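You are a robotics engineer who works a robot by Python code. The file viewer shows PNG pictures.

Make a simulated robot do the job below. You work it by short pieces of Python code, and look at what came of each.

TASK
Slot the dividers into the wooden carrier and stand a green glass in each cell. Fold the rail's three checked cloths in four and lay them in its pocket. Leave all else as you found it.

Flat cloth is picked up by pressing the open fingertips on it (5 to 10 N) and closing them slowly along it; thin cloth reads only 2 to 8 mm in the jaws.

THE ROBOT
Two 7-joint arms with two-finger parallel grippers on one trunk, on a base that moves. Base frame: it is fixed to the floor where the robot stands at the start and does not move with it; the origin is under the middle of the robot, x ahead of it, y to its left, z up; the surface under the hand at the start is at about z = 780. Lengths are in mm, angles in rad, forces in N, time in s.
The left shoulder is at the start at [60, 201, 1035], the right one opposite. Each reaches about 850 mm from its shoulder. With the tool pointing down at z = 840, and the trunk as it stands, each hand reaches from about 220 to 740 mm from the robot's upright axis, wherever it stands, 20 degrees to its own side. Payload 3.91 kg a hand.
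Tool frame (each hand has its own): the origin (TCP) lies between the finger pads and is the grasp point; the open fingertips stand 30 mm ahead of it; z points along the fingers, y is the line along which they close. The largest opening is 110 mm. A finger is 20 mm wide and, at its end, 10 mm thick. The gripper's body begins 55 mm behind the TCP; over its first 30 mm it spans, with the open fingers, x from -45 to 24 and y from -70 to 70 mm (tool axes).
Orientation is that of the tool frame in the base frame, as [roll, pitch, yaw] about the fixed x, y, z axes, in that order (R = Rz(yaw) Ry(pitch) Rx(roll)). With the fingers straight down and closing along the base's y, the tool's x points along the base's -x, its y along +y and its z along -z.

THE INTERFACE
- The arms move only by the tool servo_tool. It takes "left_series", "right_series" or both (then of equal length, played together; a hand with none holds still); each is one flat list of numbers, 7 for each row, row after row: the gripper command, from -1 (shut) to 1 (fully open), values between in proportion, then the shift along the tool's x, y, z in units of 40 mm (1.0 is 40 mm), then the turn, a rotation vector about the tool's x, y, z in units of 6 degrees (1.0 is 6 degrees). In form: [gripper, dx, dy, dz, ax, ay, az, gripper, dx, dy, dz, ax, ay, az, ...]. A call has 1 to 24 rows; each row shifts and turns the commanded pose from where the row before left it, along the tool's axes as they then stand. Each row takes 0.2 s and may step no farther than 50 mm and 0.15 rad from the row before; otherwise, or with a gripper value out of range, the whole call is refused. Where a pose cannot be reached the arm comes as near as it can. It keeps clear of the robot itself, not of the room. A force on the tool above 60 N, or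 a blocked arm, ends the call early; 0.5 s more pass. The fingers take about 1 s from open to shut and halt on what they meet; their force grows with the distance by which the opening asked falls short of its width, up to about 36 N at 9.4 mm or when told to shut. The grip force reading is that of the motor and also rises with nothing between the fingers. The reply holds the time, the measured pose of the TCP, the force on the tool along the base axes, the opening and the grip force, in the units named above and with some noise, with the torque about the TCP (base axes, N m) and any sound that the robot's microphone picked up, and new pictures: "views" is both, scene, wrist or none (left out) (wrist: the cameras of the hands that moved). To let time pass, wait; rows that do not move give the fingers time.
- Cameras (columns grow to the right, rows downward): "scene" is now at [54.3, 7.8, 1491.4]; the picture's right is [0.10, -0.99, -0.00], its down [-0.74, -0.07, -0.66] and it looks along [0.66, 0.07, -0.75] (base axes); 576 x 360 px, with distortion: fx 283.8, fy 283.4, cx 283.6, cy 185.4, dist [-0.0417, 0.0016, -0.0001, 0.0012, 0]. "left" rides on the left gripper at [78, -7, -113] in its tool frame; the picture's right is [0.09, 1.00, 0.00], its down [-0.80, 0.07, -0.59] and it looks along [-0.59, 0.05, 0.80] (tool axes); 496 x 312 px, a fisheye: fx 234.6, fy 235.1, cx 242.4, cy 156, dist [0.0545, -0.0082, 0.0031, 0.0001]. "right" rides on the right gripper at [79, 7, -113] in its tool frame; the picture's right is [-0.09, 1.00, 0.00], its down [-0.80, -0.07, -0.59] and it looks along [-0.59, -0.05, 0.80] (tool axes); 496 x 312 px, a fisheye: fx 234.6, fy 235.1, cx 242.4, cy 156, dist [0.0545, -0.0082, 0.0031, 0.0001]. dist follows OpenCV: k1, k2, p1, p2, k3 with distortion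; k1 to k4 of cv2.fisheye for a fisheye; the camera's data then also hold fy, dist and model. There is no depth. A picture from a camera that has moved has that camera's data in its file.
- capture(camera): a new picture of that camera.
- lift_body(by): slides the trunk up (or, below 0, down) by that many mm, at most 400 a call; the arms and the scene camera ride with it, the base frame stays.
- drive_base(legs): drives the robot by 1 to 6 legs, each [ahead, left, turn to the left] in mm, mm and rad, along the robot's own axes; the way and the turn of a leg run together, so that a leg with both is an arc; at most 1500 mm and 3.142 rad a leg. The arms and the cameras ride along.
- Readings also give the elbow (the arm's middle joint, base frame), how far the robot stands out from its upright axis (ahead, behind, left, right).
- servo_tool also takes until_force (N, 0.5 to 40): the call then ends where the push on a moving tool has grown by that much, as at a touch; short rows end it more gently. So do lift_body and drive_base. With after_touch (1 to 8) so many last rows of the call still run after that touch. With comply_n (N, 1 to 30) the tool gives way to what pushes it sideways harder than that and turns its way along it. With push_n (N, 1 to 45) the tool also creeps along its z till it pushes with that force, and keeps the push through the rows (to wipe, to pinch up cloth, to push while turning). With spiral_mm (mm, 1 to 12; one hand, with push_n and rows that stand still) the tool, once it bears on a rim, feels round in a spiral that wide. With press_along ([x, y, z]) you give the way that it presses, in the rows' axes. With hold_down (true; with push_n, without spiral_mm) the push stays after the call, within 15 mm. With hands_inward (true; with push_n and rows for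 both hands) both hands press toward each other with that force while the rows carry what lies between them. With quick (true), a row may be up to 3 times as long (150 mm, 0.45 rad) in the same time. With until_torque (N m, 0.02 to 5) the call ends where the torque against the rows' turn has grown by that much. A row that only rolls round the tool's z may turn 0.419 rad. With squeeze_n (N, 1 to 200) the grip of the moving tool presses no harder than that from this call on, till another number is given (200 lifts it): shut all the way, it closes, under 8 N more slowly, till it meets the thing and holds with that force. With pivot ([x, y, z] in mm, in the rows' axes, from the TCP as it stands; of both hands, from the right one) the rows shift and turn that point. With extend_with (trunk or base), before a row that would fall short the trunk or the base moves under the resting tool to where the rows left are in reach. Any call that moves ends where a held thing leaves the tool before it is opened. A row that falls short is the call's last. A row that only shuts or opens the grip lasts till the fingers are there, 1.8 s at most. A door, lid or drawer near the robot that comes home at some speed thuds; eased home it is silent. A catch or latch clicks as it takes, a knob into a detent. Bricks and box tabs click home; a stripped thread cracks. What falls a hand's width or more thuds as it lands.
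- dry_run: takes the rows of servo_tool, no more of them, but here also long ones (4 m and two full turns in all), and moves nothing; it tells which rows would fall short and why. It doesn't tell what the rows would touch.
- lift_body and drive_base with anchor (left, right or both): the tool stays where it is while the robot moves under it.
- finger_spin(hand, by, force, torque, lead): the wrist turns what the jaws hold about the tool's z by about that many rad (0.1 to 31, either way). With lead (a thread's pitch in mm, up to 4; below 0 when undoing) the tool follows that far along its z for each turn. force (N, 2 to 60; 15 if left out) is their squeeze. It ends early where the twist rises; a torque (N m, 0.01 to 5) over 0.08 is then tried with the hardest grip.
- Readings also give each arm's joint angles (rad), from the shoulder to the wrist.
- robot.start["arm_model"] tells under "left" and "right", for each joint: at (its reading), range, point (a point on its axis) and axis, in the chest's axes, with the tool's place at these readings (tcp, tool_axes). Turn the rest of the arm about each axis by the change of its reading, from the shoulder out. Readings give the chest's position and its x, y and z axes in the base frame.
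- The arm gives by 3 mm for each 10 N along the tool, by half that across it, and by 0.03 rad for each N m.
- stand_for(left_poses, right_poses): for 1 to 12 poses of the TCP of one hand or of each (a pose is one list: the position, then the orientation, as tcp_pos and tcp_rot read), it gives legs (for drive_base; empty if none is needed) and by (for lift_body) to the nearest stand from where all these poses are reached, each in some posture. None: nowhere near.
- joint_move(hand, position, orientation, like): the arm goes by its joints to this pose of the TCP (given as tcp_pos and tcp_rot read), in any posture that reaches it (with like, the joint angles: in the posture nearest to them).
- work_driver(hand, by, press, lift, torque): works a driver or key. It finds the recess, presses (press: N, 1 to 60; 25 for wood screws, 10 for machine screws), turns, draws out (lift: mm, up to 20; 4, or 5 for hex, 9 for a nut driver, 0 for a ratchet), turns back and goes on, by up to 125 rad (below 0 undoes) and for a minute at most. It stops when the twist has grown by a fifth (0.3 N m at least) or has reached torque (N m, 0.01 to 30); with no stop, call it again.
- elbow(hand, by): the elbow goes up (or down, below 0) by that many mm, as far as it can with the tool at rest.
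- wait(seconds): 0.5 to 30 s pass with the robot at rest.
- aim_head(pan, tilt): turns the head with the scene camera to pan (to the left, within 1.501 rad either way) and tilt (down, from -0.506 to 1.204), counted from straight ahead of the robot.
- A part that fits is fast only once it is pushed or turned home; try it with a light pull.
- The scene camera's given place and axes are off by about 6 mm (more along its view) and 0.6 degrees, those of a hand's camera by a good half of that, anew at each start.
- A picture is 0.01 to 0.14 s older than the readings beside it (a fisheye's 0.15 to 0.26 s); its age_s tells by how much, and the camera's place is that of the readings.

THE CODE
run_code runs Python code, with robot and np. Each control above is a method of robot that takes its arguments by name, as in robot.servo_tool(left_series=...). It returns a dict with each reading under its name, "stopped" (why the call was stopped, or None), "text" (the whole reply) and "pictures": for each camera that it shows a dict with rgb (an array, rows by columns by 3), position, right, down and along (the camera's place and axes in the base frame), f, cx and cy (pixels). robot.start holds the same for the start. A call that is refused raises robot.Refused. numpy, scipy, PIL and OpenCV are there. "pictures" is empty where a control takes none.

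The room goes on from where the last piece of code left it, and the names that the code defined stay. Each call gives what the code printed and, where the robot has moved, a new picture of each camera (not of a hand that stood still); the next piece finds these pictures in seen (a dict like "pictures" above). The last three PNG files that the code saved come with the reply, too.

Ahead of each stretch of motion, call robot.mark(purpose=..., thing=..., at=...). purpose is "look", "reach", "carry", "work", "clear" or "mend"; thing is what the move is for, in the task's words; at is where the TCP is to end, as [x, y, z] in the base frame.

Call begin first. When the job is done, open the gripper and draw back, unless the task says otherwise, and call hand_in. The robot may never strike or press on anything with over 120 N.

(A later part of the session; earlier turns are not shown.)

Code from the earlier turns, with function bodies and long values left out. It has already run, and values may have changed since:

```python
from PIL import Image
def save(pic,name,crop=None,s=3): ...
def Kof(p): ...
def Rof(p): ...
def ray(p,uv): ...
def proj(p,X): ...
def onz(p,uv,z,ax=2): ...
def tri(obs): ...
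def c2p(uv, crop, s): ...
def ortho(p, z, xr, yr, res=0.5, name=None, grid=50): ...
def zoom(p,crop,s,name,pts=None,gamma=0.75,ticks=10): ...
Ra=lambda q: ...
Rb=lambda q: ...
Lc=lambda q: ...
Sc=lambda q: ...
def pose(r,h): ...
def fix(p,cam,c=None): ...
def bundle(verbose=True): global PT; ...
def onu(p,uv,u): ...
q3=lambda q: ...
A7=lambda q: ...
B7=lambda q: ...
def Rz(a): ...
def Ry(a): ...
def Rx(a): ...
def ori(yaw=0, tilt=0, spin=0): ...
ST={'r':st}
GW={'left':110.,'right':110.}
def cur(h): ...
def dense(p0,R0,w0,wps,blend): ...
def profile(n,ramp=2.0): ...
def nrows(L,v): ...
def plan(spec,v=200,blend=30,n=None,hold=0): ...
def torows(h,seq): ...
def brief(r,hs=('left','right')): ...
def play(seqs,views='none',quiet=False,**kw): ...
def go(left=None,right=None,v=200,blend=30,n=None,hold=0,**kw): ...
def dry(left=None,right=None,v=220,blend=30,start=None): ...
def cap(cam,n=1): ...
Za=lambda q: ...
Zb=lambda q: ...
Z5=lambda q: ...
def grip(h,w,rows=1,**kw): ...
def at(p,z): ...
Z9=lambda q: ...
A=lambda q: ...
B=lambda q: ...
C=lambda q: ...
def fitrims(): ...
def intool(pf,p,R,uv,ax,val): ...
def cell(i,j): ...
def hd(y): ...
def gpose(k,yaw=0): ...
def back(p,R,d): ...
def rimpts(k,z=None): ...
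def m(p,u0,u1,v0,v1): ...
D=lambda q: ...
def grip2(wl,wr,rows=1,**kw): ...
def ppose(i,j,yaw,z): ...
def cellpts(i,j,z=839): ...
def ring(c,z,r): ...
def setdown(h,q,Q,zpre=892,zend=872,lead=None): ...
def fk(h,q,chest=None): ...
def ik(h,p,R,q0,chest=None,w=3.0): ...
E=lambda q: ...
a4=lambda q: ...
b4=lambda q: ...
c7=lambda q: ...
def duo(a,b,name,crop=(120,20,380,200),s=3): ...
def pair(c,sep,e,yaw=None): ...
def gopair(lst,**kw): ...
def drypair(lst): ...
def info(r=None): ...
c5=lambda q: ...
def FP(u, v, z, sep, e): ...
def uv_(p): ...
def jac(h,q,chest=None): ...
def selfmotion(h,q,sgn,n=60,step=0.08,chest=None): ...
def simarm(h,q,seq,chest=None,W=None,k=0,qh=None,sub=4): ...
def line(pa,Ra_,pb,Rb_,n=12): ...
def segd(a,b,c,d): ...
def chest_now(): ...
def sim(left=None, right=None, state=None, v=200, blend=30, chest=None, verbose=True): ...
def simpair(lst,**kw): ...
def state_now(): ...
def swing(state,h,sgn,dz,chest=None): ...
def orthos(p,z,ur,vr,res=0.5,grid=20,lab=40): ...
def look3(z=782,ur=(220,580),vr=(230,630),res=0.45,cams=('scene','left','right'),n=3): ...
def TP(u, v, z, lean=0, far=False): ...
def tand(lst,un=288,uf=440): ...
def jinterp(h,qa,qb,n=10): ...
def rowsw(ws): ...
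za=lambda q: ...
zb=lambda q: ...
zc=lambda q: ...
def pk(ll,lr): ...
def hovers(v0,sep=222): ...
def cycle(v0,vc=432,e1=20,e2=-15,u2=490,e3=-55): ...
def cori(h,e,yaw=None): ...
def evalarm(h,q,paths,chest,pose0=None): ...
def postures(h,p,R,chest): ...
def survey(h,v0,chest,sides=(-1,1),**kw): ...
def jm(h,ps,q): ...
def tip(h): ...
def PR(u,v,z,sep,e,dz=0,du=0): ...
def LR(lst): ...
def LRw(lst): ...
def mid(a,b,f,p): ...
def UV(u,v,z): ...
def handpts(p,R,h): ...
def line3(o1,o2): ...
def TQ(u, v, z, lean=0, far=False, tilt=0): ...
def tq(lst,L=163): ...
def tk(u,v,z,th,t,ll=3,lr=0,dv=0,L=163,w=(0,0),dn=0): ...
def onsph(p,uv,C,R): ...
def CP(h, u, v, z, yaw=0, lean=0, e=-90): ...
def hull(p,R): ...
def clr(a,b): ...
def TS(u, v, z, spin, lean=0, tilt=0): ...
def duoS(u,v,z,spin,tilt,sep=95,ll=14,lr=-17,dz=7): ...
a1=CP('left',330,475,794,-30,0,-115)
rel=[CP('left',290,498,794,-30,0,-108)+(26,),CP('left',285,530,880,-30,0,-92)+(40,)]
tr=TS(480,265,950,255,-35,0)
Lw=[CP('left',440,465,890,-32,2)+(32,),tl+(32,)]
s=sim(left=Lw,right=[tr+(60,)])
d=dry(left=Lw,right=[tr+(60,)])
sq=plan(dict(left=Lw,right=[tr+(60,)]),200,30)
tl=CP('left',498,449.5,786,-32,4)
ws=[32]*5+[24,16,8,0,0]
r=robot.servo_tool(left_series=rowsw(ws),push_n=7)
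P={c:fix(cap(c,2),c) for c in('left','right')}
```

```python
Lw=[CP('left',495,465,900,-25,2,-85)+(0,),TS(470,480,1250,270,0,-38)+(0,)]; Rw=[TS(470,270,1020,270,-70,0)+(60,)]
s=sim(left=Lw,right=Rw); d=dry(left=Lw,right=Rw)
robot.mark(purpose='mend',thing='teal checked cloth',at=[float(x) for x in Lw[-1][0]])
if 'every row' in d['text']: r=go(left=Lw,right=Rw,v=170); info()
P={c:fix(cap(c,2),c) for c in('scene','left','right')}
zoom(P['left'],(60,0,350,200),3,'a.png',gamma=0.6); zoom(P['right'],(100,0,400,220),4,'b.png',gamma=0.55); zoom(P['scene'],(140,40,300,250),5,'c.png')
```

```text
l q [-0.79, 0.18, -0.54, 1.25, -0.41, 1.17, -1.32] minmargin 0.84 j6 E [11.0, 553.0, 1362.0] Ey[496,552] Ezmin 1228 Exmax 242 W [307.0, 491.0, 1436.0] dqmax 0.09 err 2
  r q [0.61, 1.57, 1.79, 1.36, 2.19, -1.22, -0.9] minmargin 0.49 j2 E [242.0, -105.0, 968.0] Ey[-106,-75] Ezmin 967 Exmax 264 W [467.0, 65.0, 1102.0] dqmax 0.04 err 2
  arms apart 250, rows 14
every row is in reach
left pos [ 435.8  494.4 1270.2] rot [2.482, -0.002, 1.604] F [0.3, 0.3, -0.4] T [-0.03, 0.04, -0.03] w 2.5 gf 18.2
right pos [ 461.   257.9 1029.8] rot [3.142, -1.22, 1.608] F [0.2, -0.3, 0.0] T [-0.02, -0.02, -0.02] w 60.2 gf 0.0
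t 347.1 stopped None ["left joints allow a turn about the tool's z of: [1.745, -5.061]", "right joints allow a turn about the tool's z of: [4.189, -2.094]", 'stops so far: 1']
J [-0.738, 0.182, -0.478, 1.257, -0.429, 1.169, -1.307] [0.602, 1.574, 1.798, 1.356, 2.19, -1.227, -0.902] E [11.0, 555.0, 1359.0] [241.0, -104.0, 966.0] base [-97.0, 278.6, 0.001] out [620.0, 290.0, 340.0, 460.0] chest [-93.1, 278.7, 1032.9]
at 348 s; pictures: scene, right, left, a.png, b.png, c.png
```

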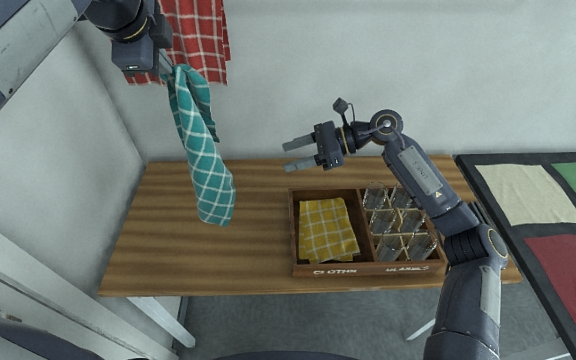

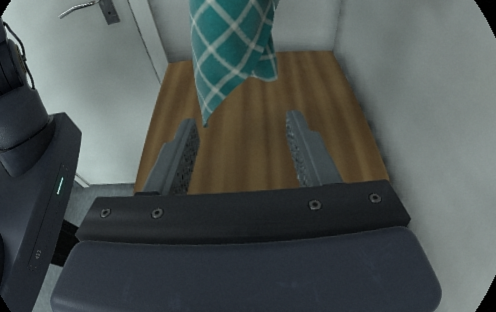

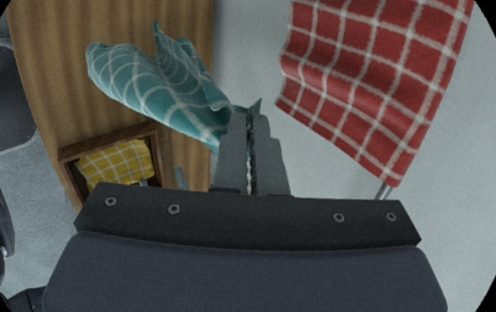

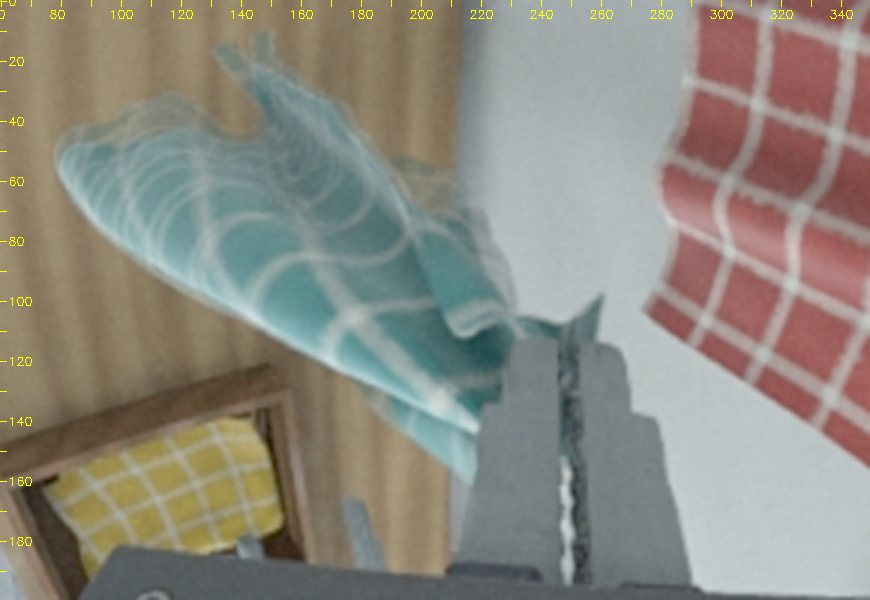

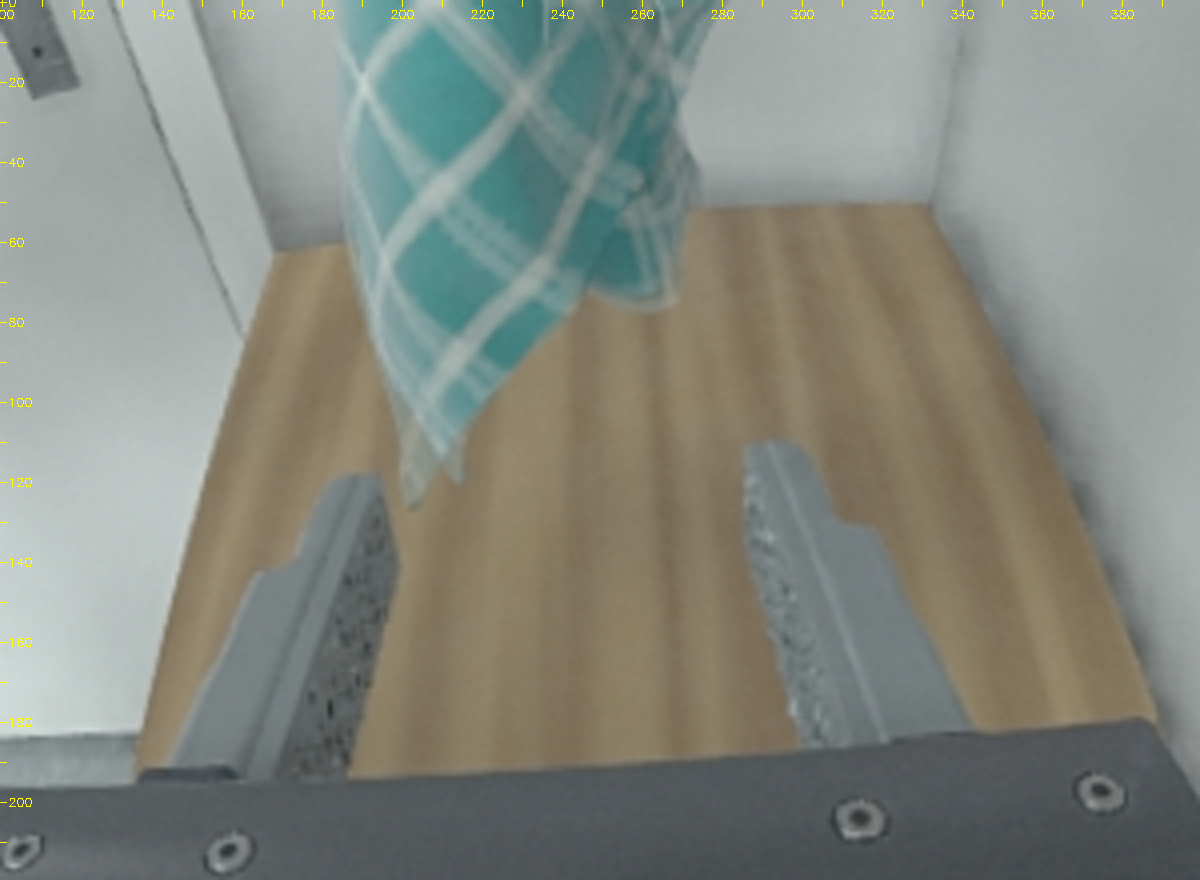

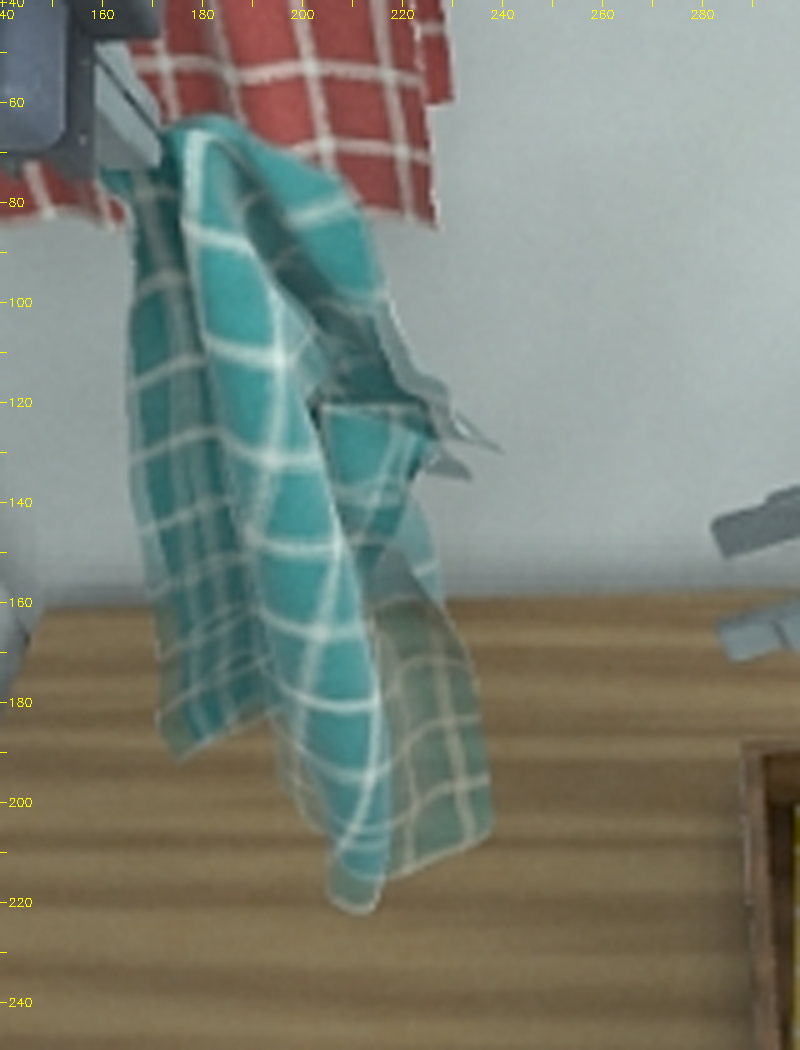

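```python
r=robot.wait(seconds=5); ST['r']=r; brief(r,['left'])
P={c:fix(cap(c,2),c) for c in('scene','left','right')}
zoom(P['left'],(60,0,300,200),4,'a.png',gamma=0.6); zoom(P['right'],(140,0,360,160),5,'b.png',gamma=0.55); zoom(P['scene'],(140,40,300,250),5,'c.png')
```

```text
left pos [ 435.8  494.4 1269.9] rot [2.482, -0.002, 1.602] F [0.3, 0.3, -0.4] T [-0.03, 0.04, -0.03] w 2.5 gf 18.3
t 356.7 stopped None ['stops so far: 1']
at 357 s; pictures: scene, a.png, b.png, c.png
```

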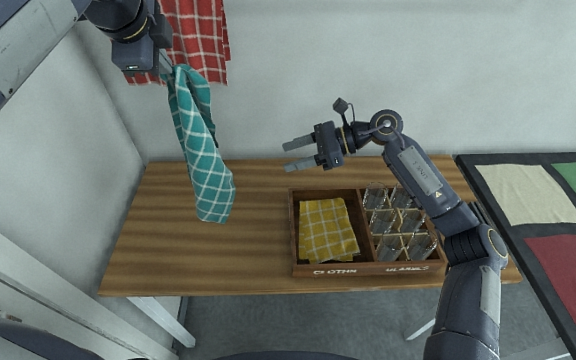

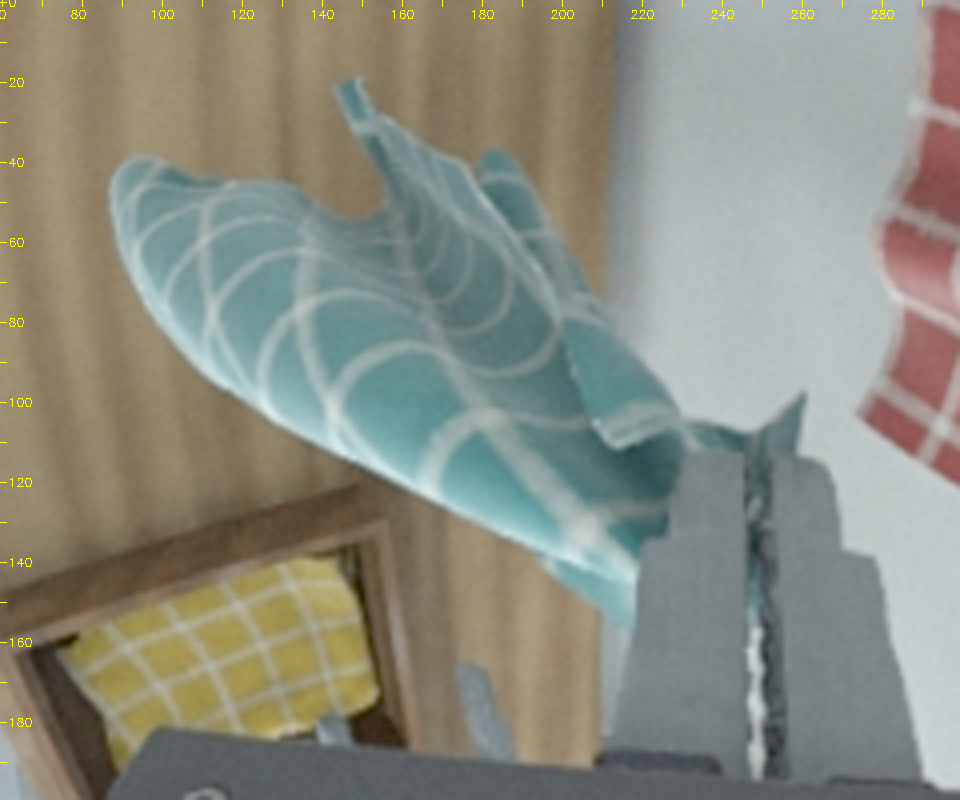

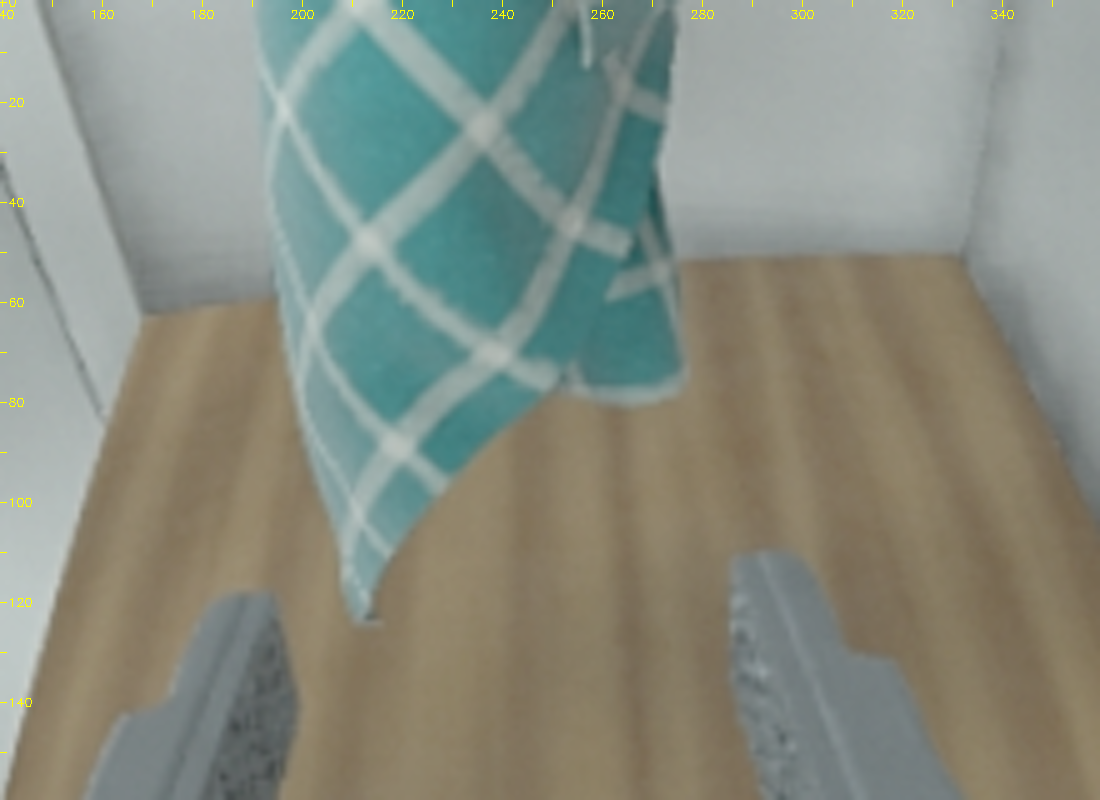

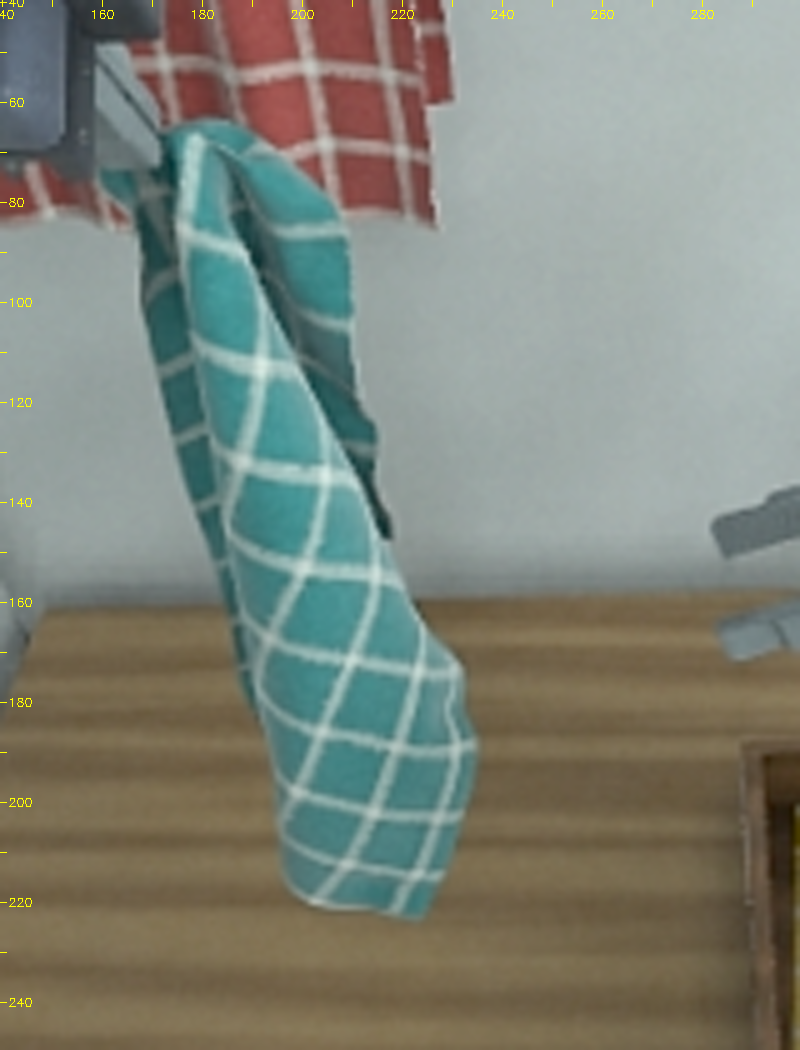

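```python
P={c:fix(cap(c,4),c) for c in('scene','left','right')}
X,e=tri([(P['scene'],(218,147.5)),(P['right'],(257,13))]); print(np.round(uv_(X)),e, np.linalg.norm(X-tip('left')))
zoom(P['scene'],(190,95,240,175),12,'a.png',gamma=0.6); zoom(P['right'],(225,0,295,60),12,'b.png',gamma=0.6)
print(np.round(uv_(P['right']['position'])), proj(P['left'],X))
```

```text
[ 493.  424. 1036.] [0.19, 0.4] 218.76099686476311
[ 478.  163. 1143.] [168.6  93.8]
at 357 s; pictures: a.png, b.png
```

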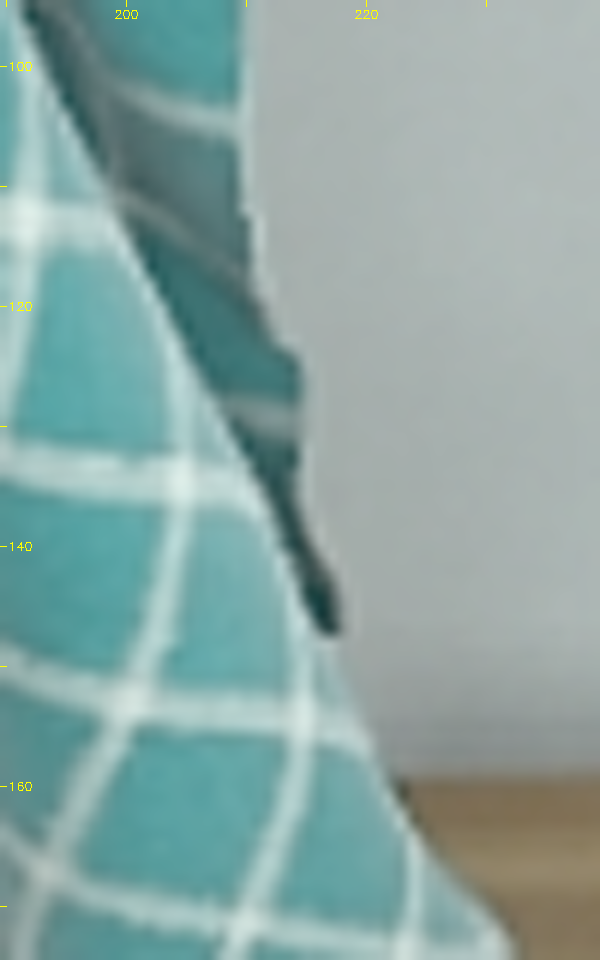

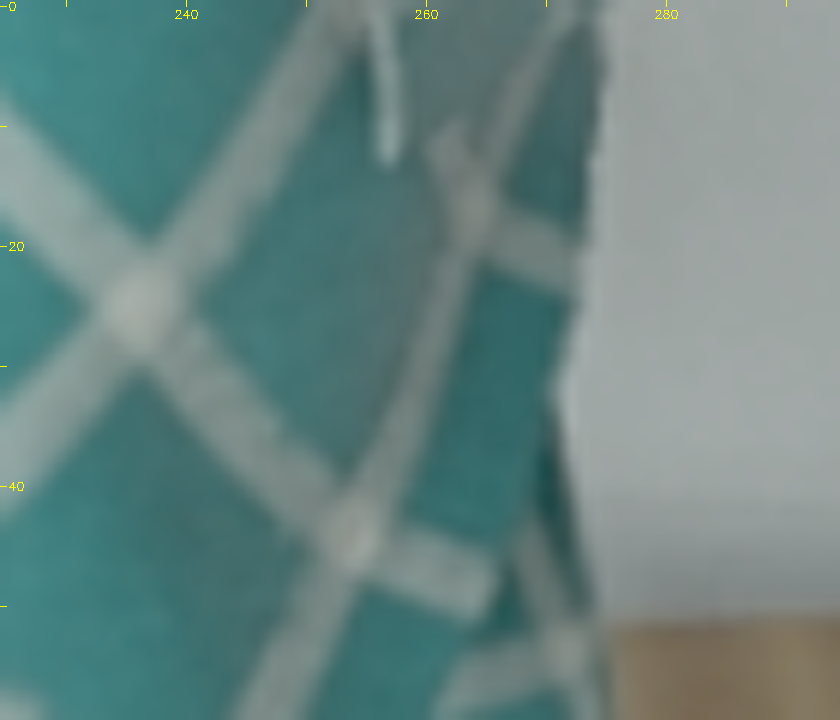

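```python
Rw=[TS(493,355,1085,270,-75,0)+(60,)]
s=sim(right=Rw); d=dry(right=Rw)
robot.mark(purpose='mend',thing='teal checked cloth',at=[float(x) for x in Rw[-1][0]])
if 'every row' in d['text']: r=go(right=Rw,v=150); info()
P={c:fix(cap(c,3),c) for c in('scene','right')}
zoom(P['right'],(150,0,350,190),5,'b.png',gamma=0.55); zoom(P['scene'],(170,60,290,180),8,'c.png',gamma=0.65)
```

```text
r q [0.36, 1.54, 1.82, 1.19, 2.2, -1.13, -0.85] minmargin 0.49 j2 E [280.0, -38.0, 1001.0] Ey[-96,-37] Ezmin 970 Exmax 280 W [487.0, 145.0, 1147.0] dqmax 0.08 err 2
  arms apart 300, rows 5
every row is in reach
right pos [ 481.8  342.2 1093.1] rot [-3.129, -1.312, 1.588] F [0.1, 0.0, -0.3] T [0.01, -0.04, -0.04] w 60.2 gf 0.0
t 358.7 stopped None ["right joints allow a turn about the tool's z of: [4.189, -2.269]", 'stops so far: 1']
J [-0.737, 0.182, -0.478, 1.257, -0.429, 1.168, -1.309] [0.361, 1.543, 1.815, 1.194, 2.203, -1.126, -0.848] E [11.0, 555.0, 1359.0] [279.0, -40.0, 1001.0] base [-97.0, 278.6, 0.001] out [640.0, 290.0, 340.0, 400.0] chest [-93.0, 279.0, 1032.9]
at 359 s; pictures: scene, right, b.png, c.png
```

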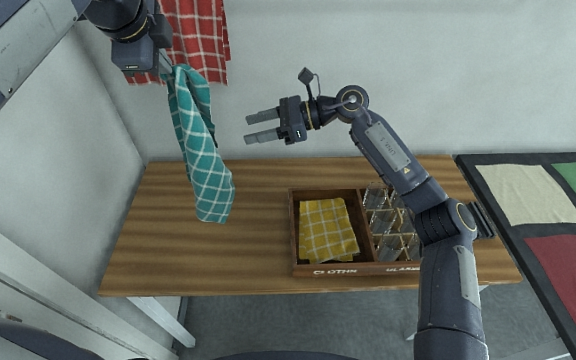

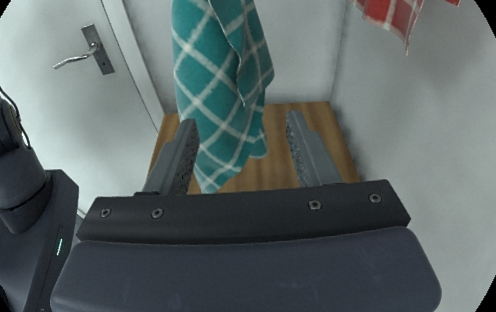

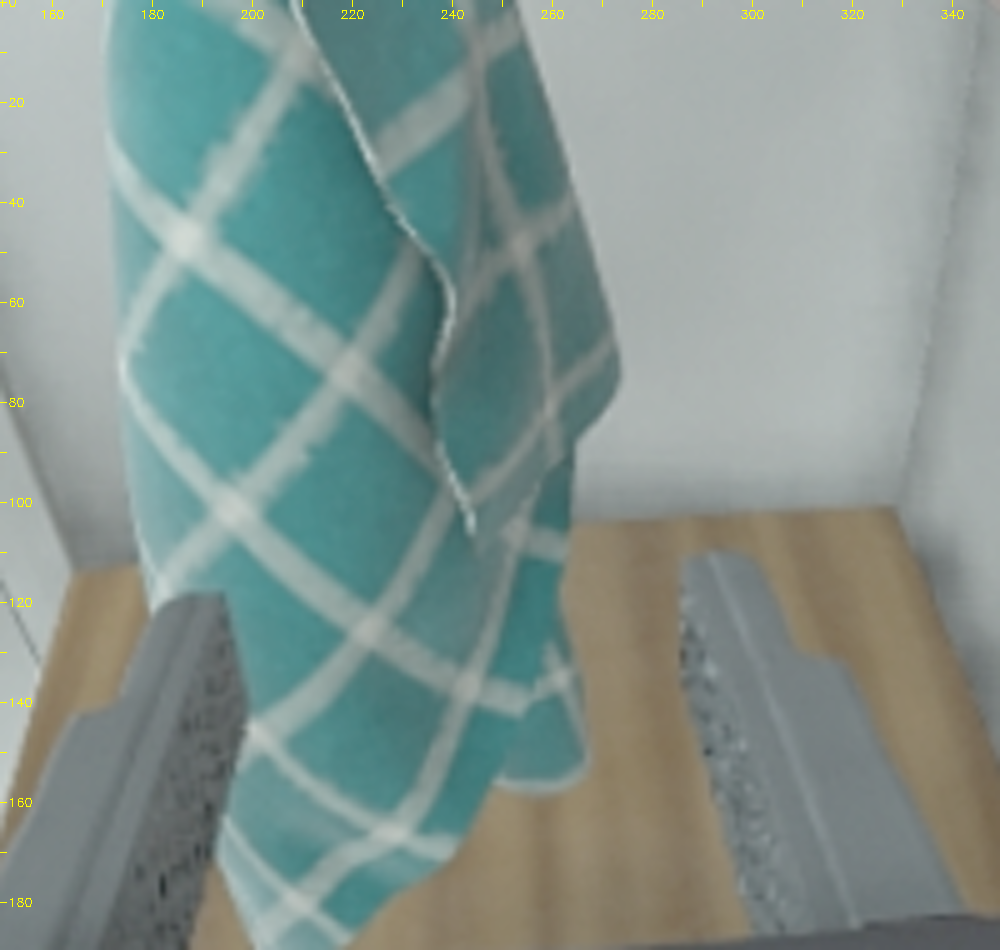

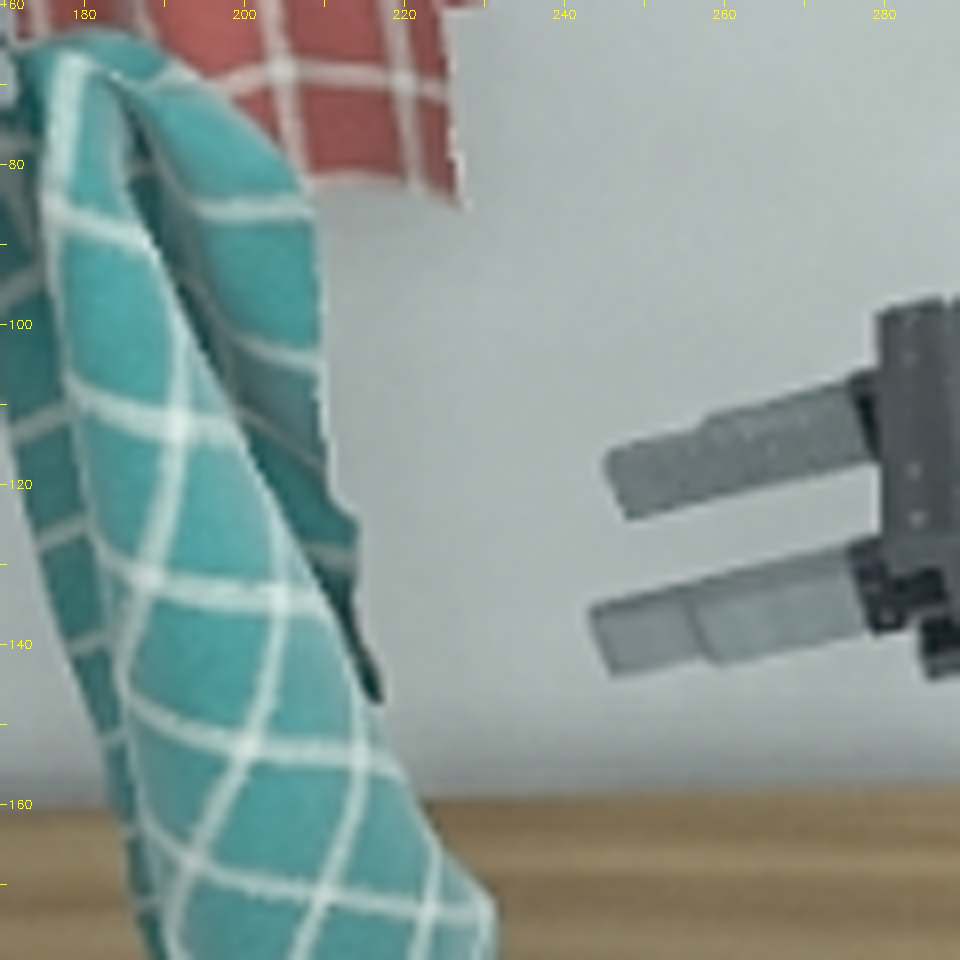

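```python
rs={'corner':(245,108.5),'stripe1':(241.5,99),'stripe2':(237,69),'stripe3':(225,35),'f219':(219,74),'f187':(187,48),'f197':(197,102),'f223':(223,127),'f243':(243,137),'f209':(209,9),'x259':(259.5,82),'x253':(253.5,48),'edge274':(274,73)}
sc={'corner':(217,147),'e141':(214.5,141),'s129':(213.8,129),'s118':(210,118),'s105':(209.3,105),'a':(204.3,134.3),'b':(192,113),'c':(188,132),'d':(200.5,153.5),'e':(214,154),'f':(210,171.5),'g':(223.5,173.5),'h':(193.5,168)}
for k,a in rs.items():
    o=[]
    for j,b in sc.items():
        X,e=tri([(P['right'],a),(P['scene'],b)])
        if max(e)<2.5: o.append((j,np.round(uv_(X)).tolist(),max(e)))
    print(k,o)
```

```text
corner [('corner', [494.0, 428.0, 1039.0], 1.82)]
stripe1 [('e141', [493.0, 429.0, 1055.0], 1.33), ('d', [490.0, 470.0, 1022.0], 0.49)]
stripe2 [('s129', [492.0, 424.0, 1091.0], 0.3), ('a', [491.0, 448.0, 1078.0], 0.46)]
stripe3 [('s118', [486.0, 425.0, 1125.0], 0.77)]
f219 []
f187 [('s129', [454.0, 414.0, 1121.0], 1.02), ('a', [449.0, 435.0, 1112.0], 0.84)]
f197 [('e', [447.0, 425.0, 1057.0], 0.7), ('h', [435.0, 474.0, 1024.0], 1.92)]
f223 []
f243 [('f', [486.0, 458.0, 964.0], 1.33)]
f209 []
x259 [('s129', [512.0, 429.0, 1074.0], 2.14), ('a', [514.0, 455.0, 1057.0], 2.31)]
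x253 [('s118', [508.0, 431.0, 1108.0], 1.45)]
edge274 []
at 359 s; pictures: none, as the robot has not moved
```

```python
def TY(u,v,z,spin,lean,yaw,tilt=0):
    R=Rz(np.radians(yaw))@TS(0,0,0,spin,lean,tilt)[1]; return (UV(u,v,z)-30*R[:,2],R)
gr=TY(508,452,1054,270,-82,-28); pre=(gr[0]-48*gr[1][:,2],gr[1])
print(np.round(uv_(pre[0]+30*pre[1][:,2])))
s=sim(right=[pre+(30,),gr+(30,)]); d=dry(right=[pre+(30,),gr+(30,)])
robot.mark(purpose='mend',thing='teal checked cloth',at=[float(x) for x in gr[0]])
if 'every row' in d['text']: r=go(right=[pre+(30,)],v=130); info()
P={c:fix(cap(c,3),c) for c in('scene','right')}
pts=[gr[0]+gr[1]@np.array([x,y,z]) for x in(-10,10) for y in(-15,15) for z in (30,0)]
zoom(P['right'],(150,0,350,190),5,'b.png',gamma=0.55,pts=proj(P['right'],np.array(pts))); zoom(P['scene'],(170,60,290,180),8,'c.png',gamma=0.65,pts=proj(P['scene'],np.array(pts)))
```

```text
[ 486.  410. 1061.]
  r q [0.29, 1.42, 1.36, 1.55, 1.21, -0.29, 0.4] minmargin 0.51 j2 E [284.0, -31.0, 1048.0] Ey[-78,-31] Ezmin 992 Exmax 284 W [388.0, 260.0, 1087.0] dqmax 0.41 err 2
  arms apart 272, rows 8
every row is in reach
right pos [ 458.   400.2 1065.4] rot [3.138, -1.438, 1.124] F [-0.1, -0.3, 0.4] T [-0.09, -0.01, -0.04] w 30.2 gf 0.0
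t 360.9 stopped None ["right joints allow a turn about the tool's z of: [3.142, -6.283]", 'stops so far: 1']
J [-0.737, 0.183, -0.478, 1.253, -0.428, 1.169, -1.311] [0.421, 1.372, 1.405, 1.691, 1.248, -0.3, 0.386] E [12.0, 555.0, 1359.0] [265.0, -74.0, 1049.0] base [-97.0, 278.6, 0.001] out [590.0, 290.0, 340.0, 420.0] chest [-93.1, 279.0, 1032.4]
at 361 s; pictures: scene, right, b.png, c.png
```

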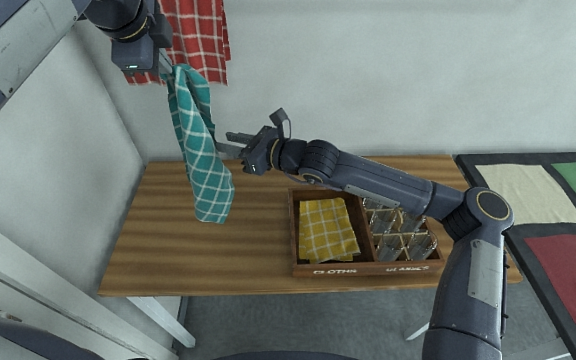

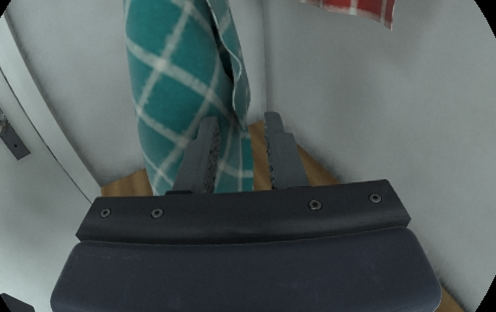

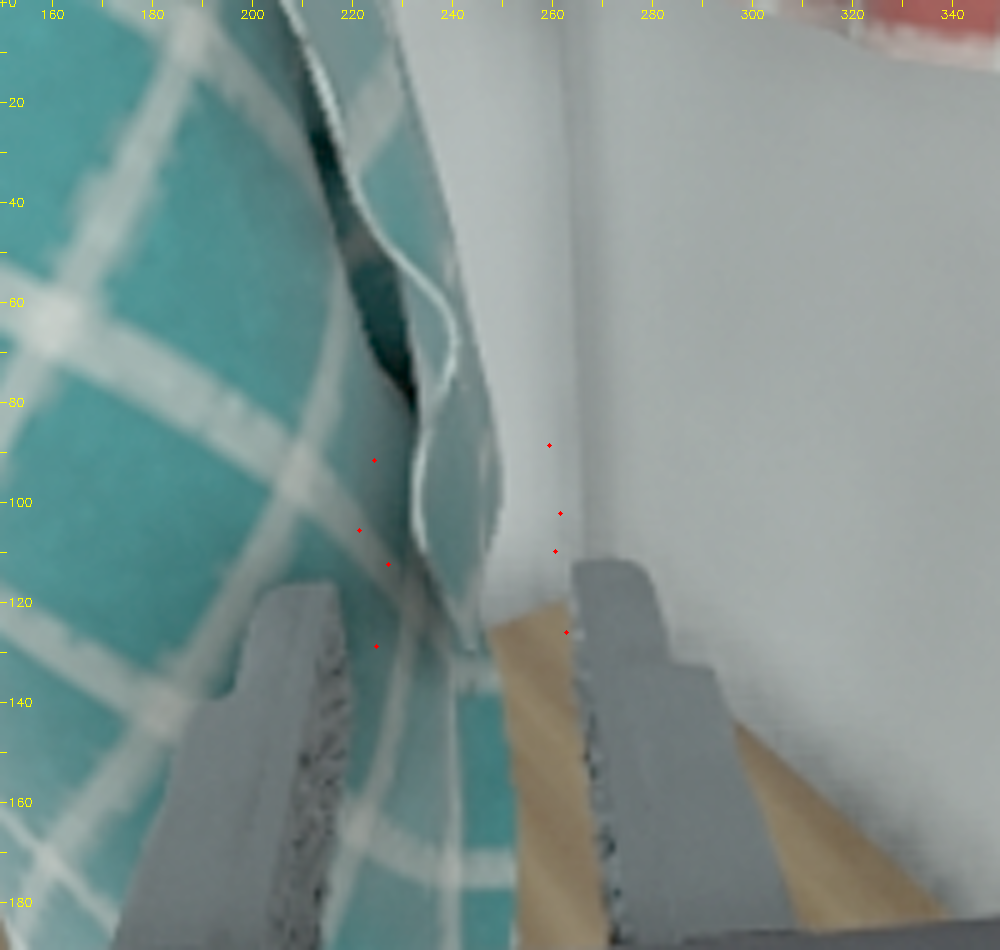

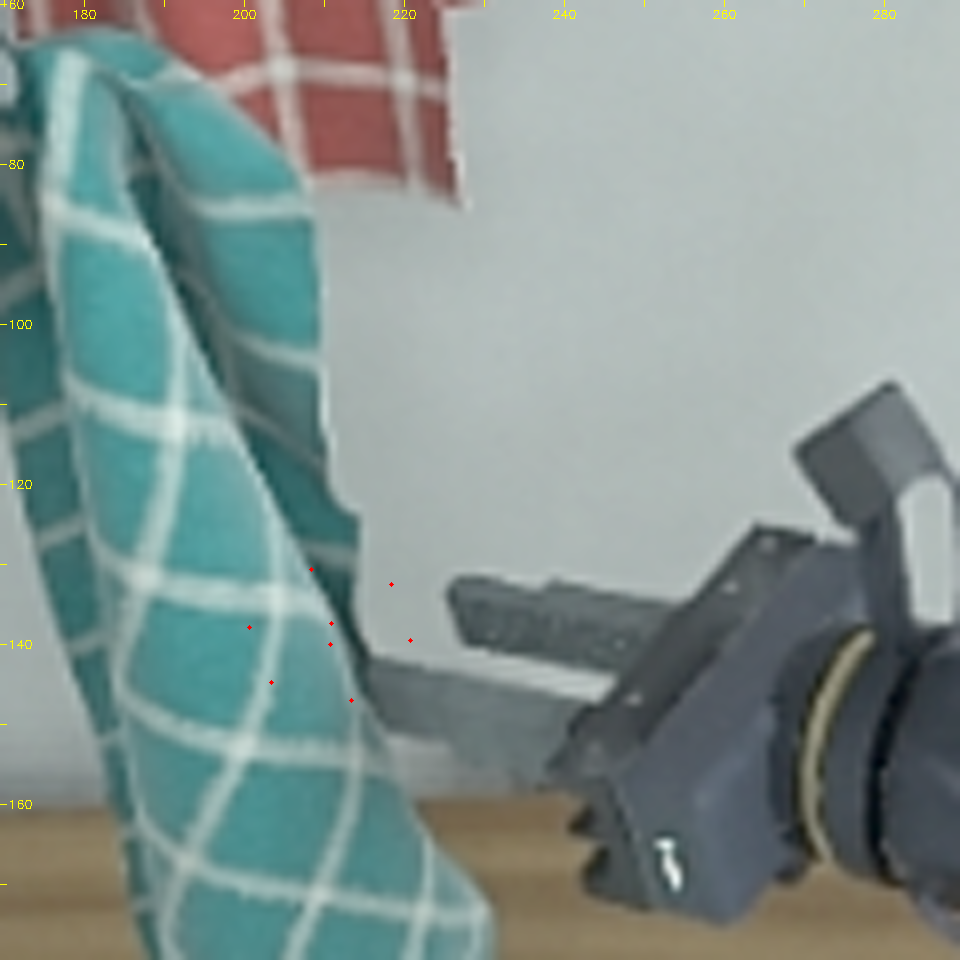

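```python
X,e=tri([(P['right'],(244,130)),(P['scene'],(217,147))]); print(np.round(uv_(X),1),e)
X2,e=tri([(P['right'],(234,108)),(P['scene'],(214.5,141))]); print(np.round(uv_(X2),1),e)
X3,e=tri([(P['right'],(238,75)),(P['scene'],(213.8,129))]); print(np.round(uv_(X3),1),e)
for x in (X,X2,X3): print('in grasp frame',np.round(gr[1].T@(x-gr[0]),1))
print(np.round(uv_(gr[1][:,1]),2))
```

```text
[ 493.8  427.8 1039.8] [3.54, 1.24]
[ 487.8  428.3 1063.3] [3.67, 1.21]
[ 492.8  424.5 1091.7] [1.68, 0.52]
in grasp frame [-18.   -1.1   4.2]
in grasp frame [ 5.  -6.7 -1.4]
in grasp frame [33.  -0.5 -6.3]
[ 0.9 -0.5 -0. ]
at 361 s; pictures: none, as the robot has not moved
```

```python
g2=(gr[0]+gr[1]@np.array([1,1.5,-2.]),gr[1])
robot.mark(purpose='mend',thing='teal checked cloth',at=[float(x) for x in g2[0]])
r=go(right=[g2+(30,)],v=70)
r=grip2(None,0); info()
P={c:fix(cap(c,2),c) for c in('scene','right')}
zoom(P['right'],(150,0,350,190),5,'b.png',gamma=0.55); zoom(P['scene'],(170,60,290,180),8,'c.png',gamma=0.65)
```

```text
right pos [ 480.4  439.9 1058.9] rot [3.115, -1.428, 1.138] F [-0.1, -0.2, 0.4] T [-0.1, 0.0, -0.03] w 30.2 gf 0.0
t 362.7 stopped None ["right joints allow a turn about the tool's z of: [3.142, -6.283]", 'stops so far: 1']
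right pos [ 479.8  440.  1058.9] rot [3.121, -1.426, 1.134] F [-0.1, 0.0, 0.3] T [-0.09, -0.02, -0.05] w 2.0 gf 35.8
t 363.8 stopped None ["right joints allow a turn about the tool's z of: [3.142, -6.283]", 'stops so far: 1']
J [-0.737, 0.182, -0.478, 1.255, -0.428, 1.169, -1.311] [0.293, 1.414, 1.365, 1.552, 1.23, -0.295, 0.384] E [11.0, 555.0, 1359.0] [283.0, -33.0, 1049.0] base [-97.0, 278.7, 0.001] out [600.0, 290.0, 340.0, 380.0] chest [-93.1, 279.2, 1032.5]
at 365 s; pictures: scene, right, b.png, c.png
```

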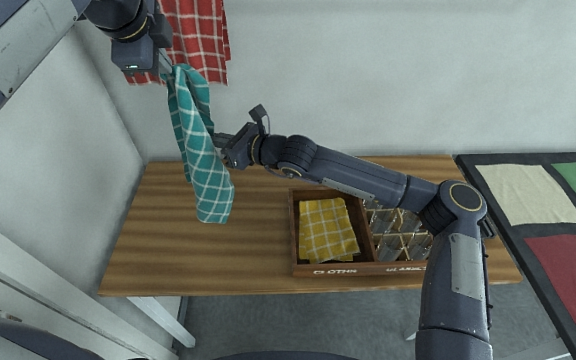

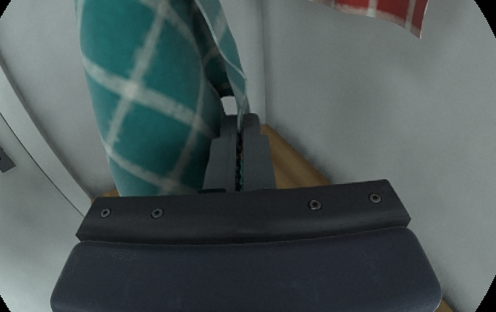

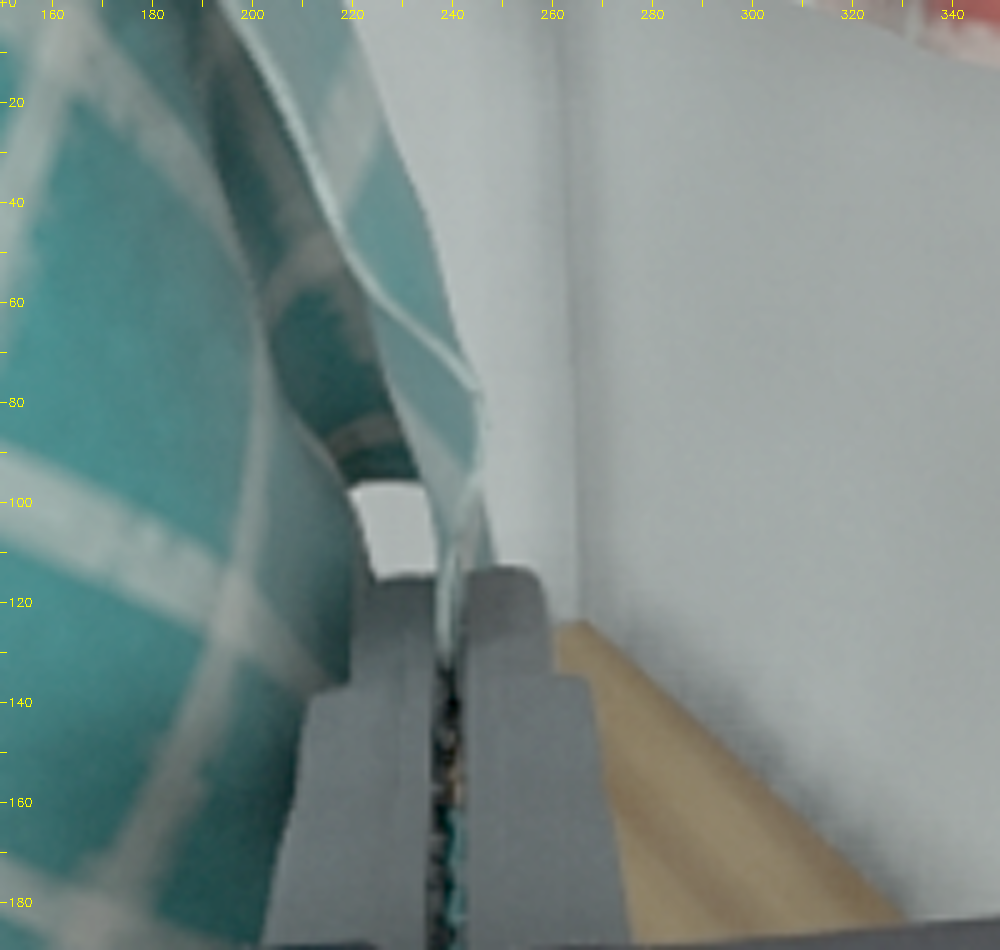

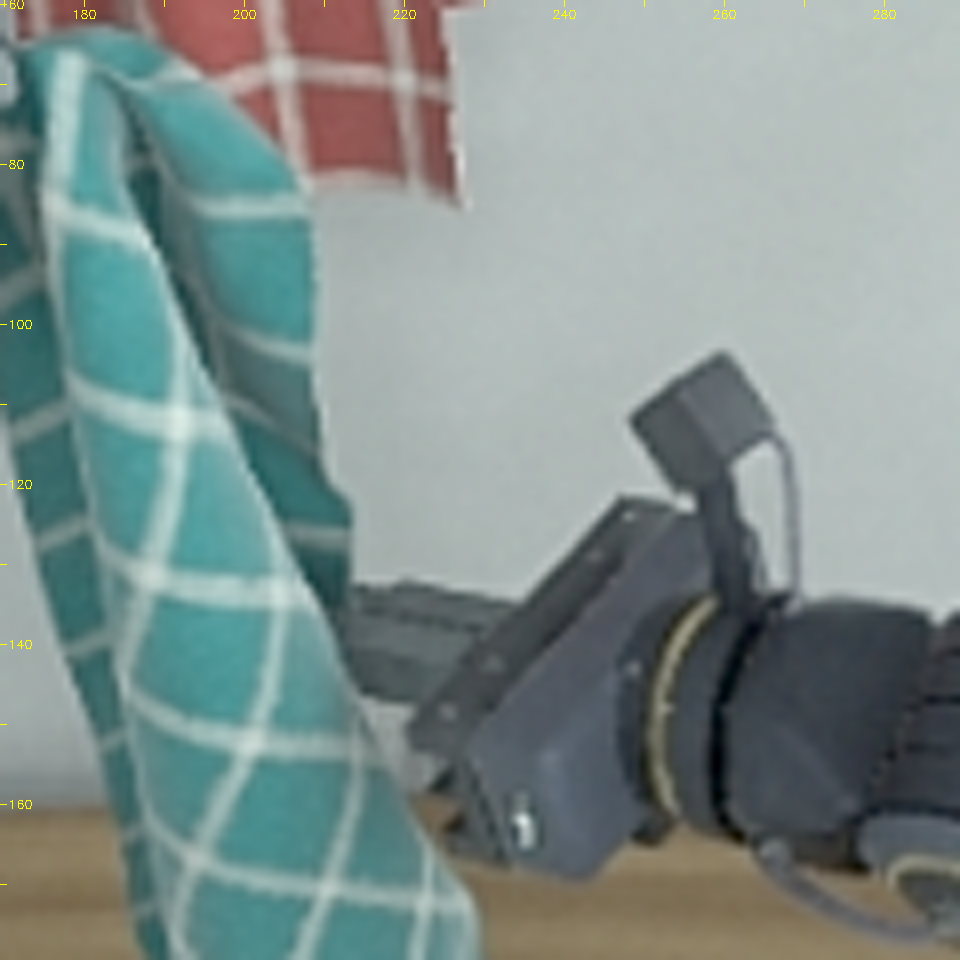

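```python
vc=432
fin=PR(478,vc,1185,234,-55,-7)
Lw=[TS(475,520,1220,270,0,-36)+(0,),fin[0]+(0,)]; Rw=[TY(495,385,1105,270,-48,-12,-14)+(0,),fin[1]+(0,)]
s=sim(left=Lw,right=Rw); d=dry(left=Lw,right=Rw)
sq=plan(dict(left=Lw,right=Rw),170,30); print([(clr(a,b),int(np.linalg.norm(a[0]+30*a[1][:,2]-b[0]-30*b[1][:,2]))) for a,b in zip(sq['left'],sq['right'])])
p1c=[(458,vc,1146,236,-58,-7),(415,vc,1115,236,-65,-7),(245,vc,942,236,-88,-7)]
s4=sim(**LR(p1c),state=s)
```

```text
l q [-0.57, 0.15, -0.54, 1.4, -0.31, 1.01, -1.5] minmargin 0.84 j6 E [11.0, 569.0, 1356.0] Ey[556,568] Ezmin 1355 Exmax 12 W [322.0, 561.0, 1371.0] dqmax 0.02 err 2
  r q [-0.28, 0.85, 1.14, 1.03, 1.71, -1.64, -0.6] minmargin 0.36 j6 E [208.0, 66.0, 1266.0] Ey[-38,65] Ezmin 1071 Exmax 280 W [330.0, 327.0, 1386.0] dqmax 0.26 err 3
  arms apart 221, rows 15
every row is in reach
[(121, 194), (120, 187), (121, 180), (115, 176), (110, 174), (107, 173), (105, 174), (101, 176), (96, 178), (94, 181), (91, 186), (89, 193), (88, 202), (87, 212), (87, 223), (86, 231), (86, 234)]
  l q [-0.52, -0.01, -0.62, 2.2, -0.45, 0.93, -1.37] minmargin 0.45 j4 E [-37.0, 599.0, 1349.0] Ey[571,602] Ezmin 1347 Exmax 6 W [216.0, 558.0, 1171.0] dqmax 0.11 err 2
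  r q [-0.01, 0.96, 1.23, 1.87, 2.1, -1.48, 0.03] minmargin 0.35 j6 E [242.0, 12.0, 1214.0] Ey[11,58] Ezmin 1214 Exmax 241 W [224.0, 323.0, 1185.0] dqmax 0.12 err 3
  arms apart 234, rows 10
at 365 s; pictures: scene
```

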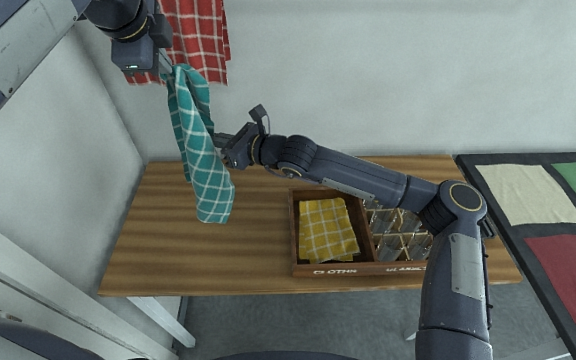

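```python
robot.mark(purpose='mend',thing='teal checked cloth',at=[float(x) for x in fin[1][0]])
r=go(left=Lw,right=Rw,v=160); info()
r=robot.wait(seconds=2); ST['r']=r
P={c:fix(cap(c,2),c) for c in('scene','left','right')}
zoom(P['scene'],(100,50,320,250),5,'a.png'); zoom(P['left'],(80,0,340,200),4,'b.png'); zoom(P['right'],(80,0,340,200),4,'c.png')
```

```text
left pos [ 442.3  564.2 1202.2] rot [2.534, 0.007, 1.606] F [0.3, -2.5, 0.3] T [-0.11, 0.04, -0.07] w 2.5 gf 18.0
right pos [ 450.   330.9 1216.6] rot [2.529, -0.003, 1.602] F [0.0, 2.6, -0.3] T [0.04, 0.06, 0.0] w 2.0 gf 35.9
t 368.7 stopped None ["left joints allow a turn about the tool's z of: [1.571, -5.236]", "right joints allow a turn about the tool's z of: [3.665, -2.269]", 'stops so far: 1']
J [-0.552, 0.157, -0.525, 1.398, -0.307, 1.009, -1.499] [-0.278, 0.841, 1.122, 1.037, 1.719, -1.628, -0.592] E [11.0, 568.0, 1357.0] [206.0, 64.0, 1269.0] base [-97.0, 278.6, 0.001] out [570.0, 290.0, 390.0, 290.0] chest [-93.3, 279.6, 1033.9]
at 372 s; pictures: scene, right, left, a.png, b.png, c.png
```

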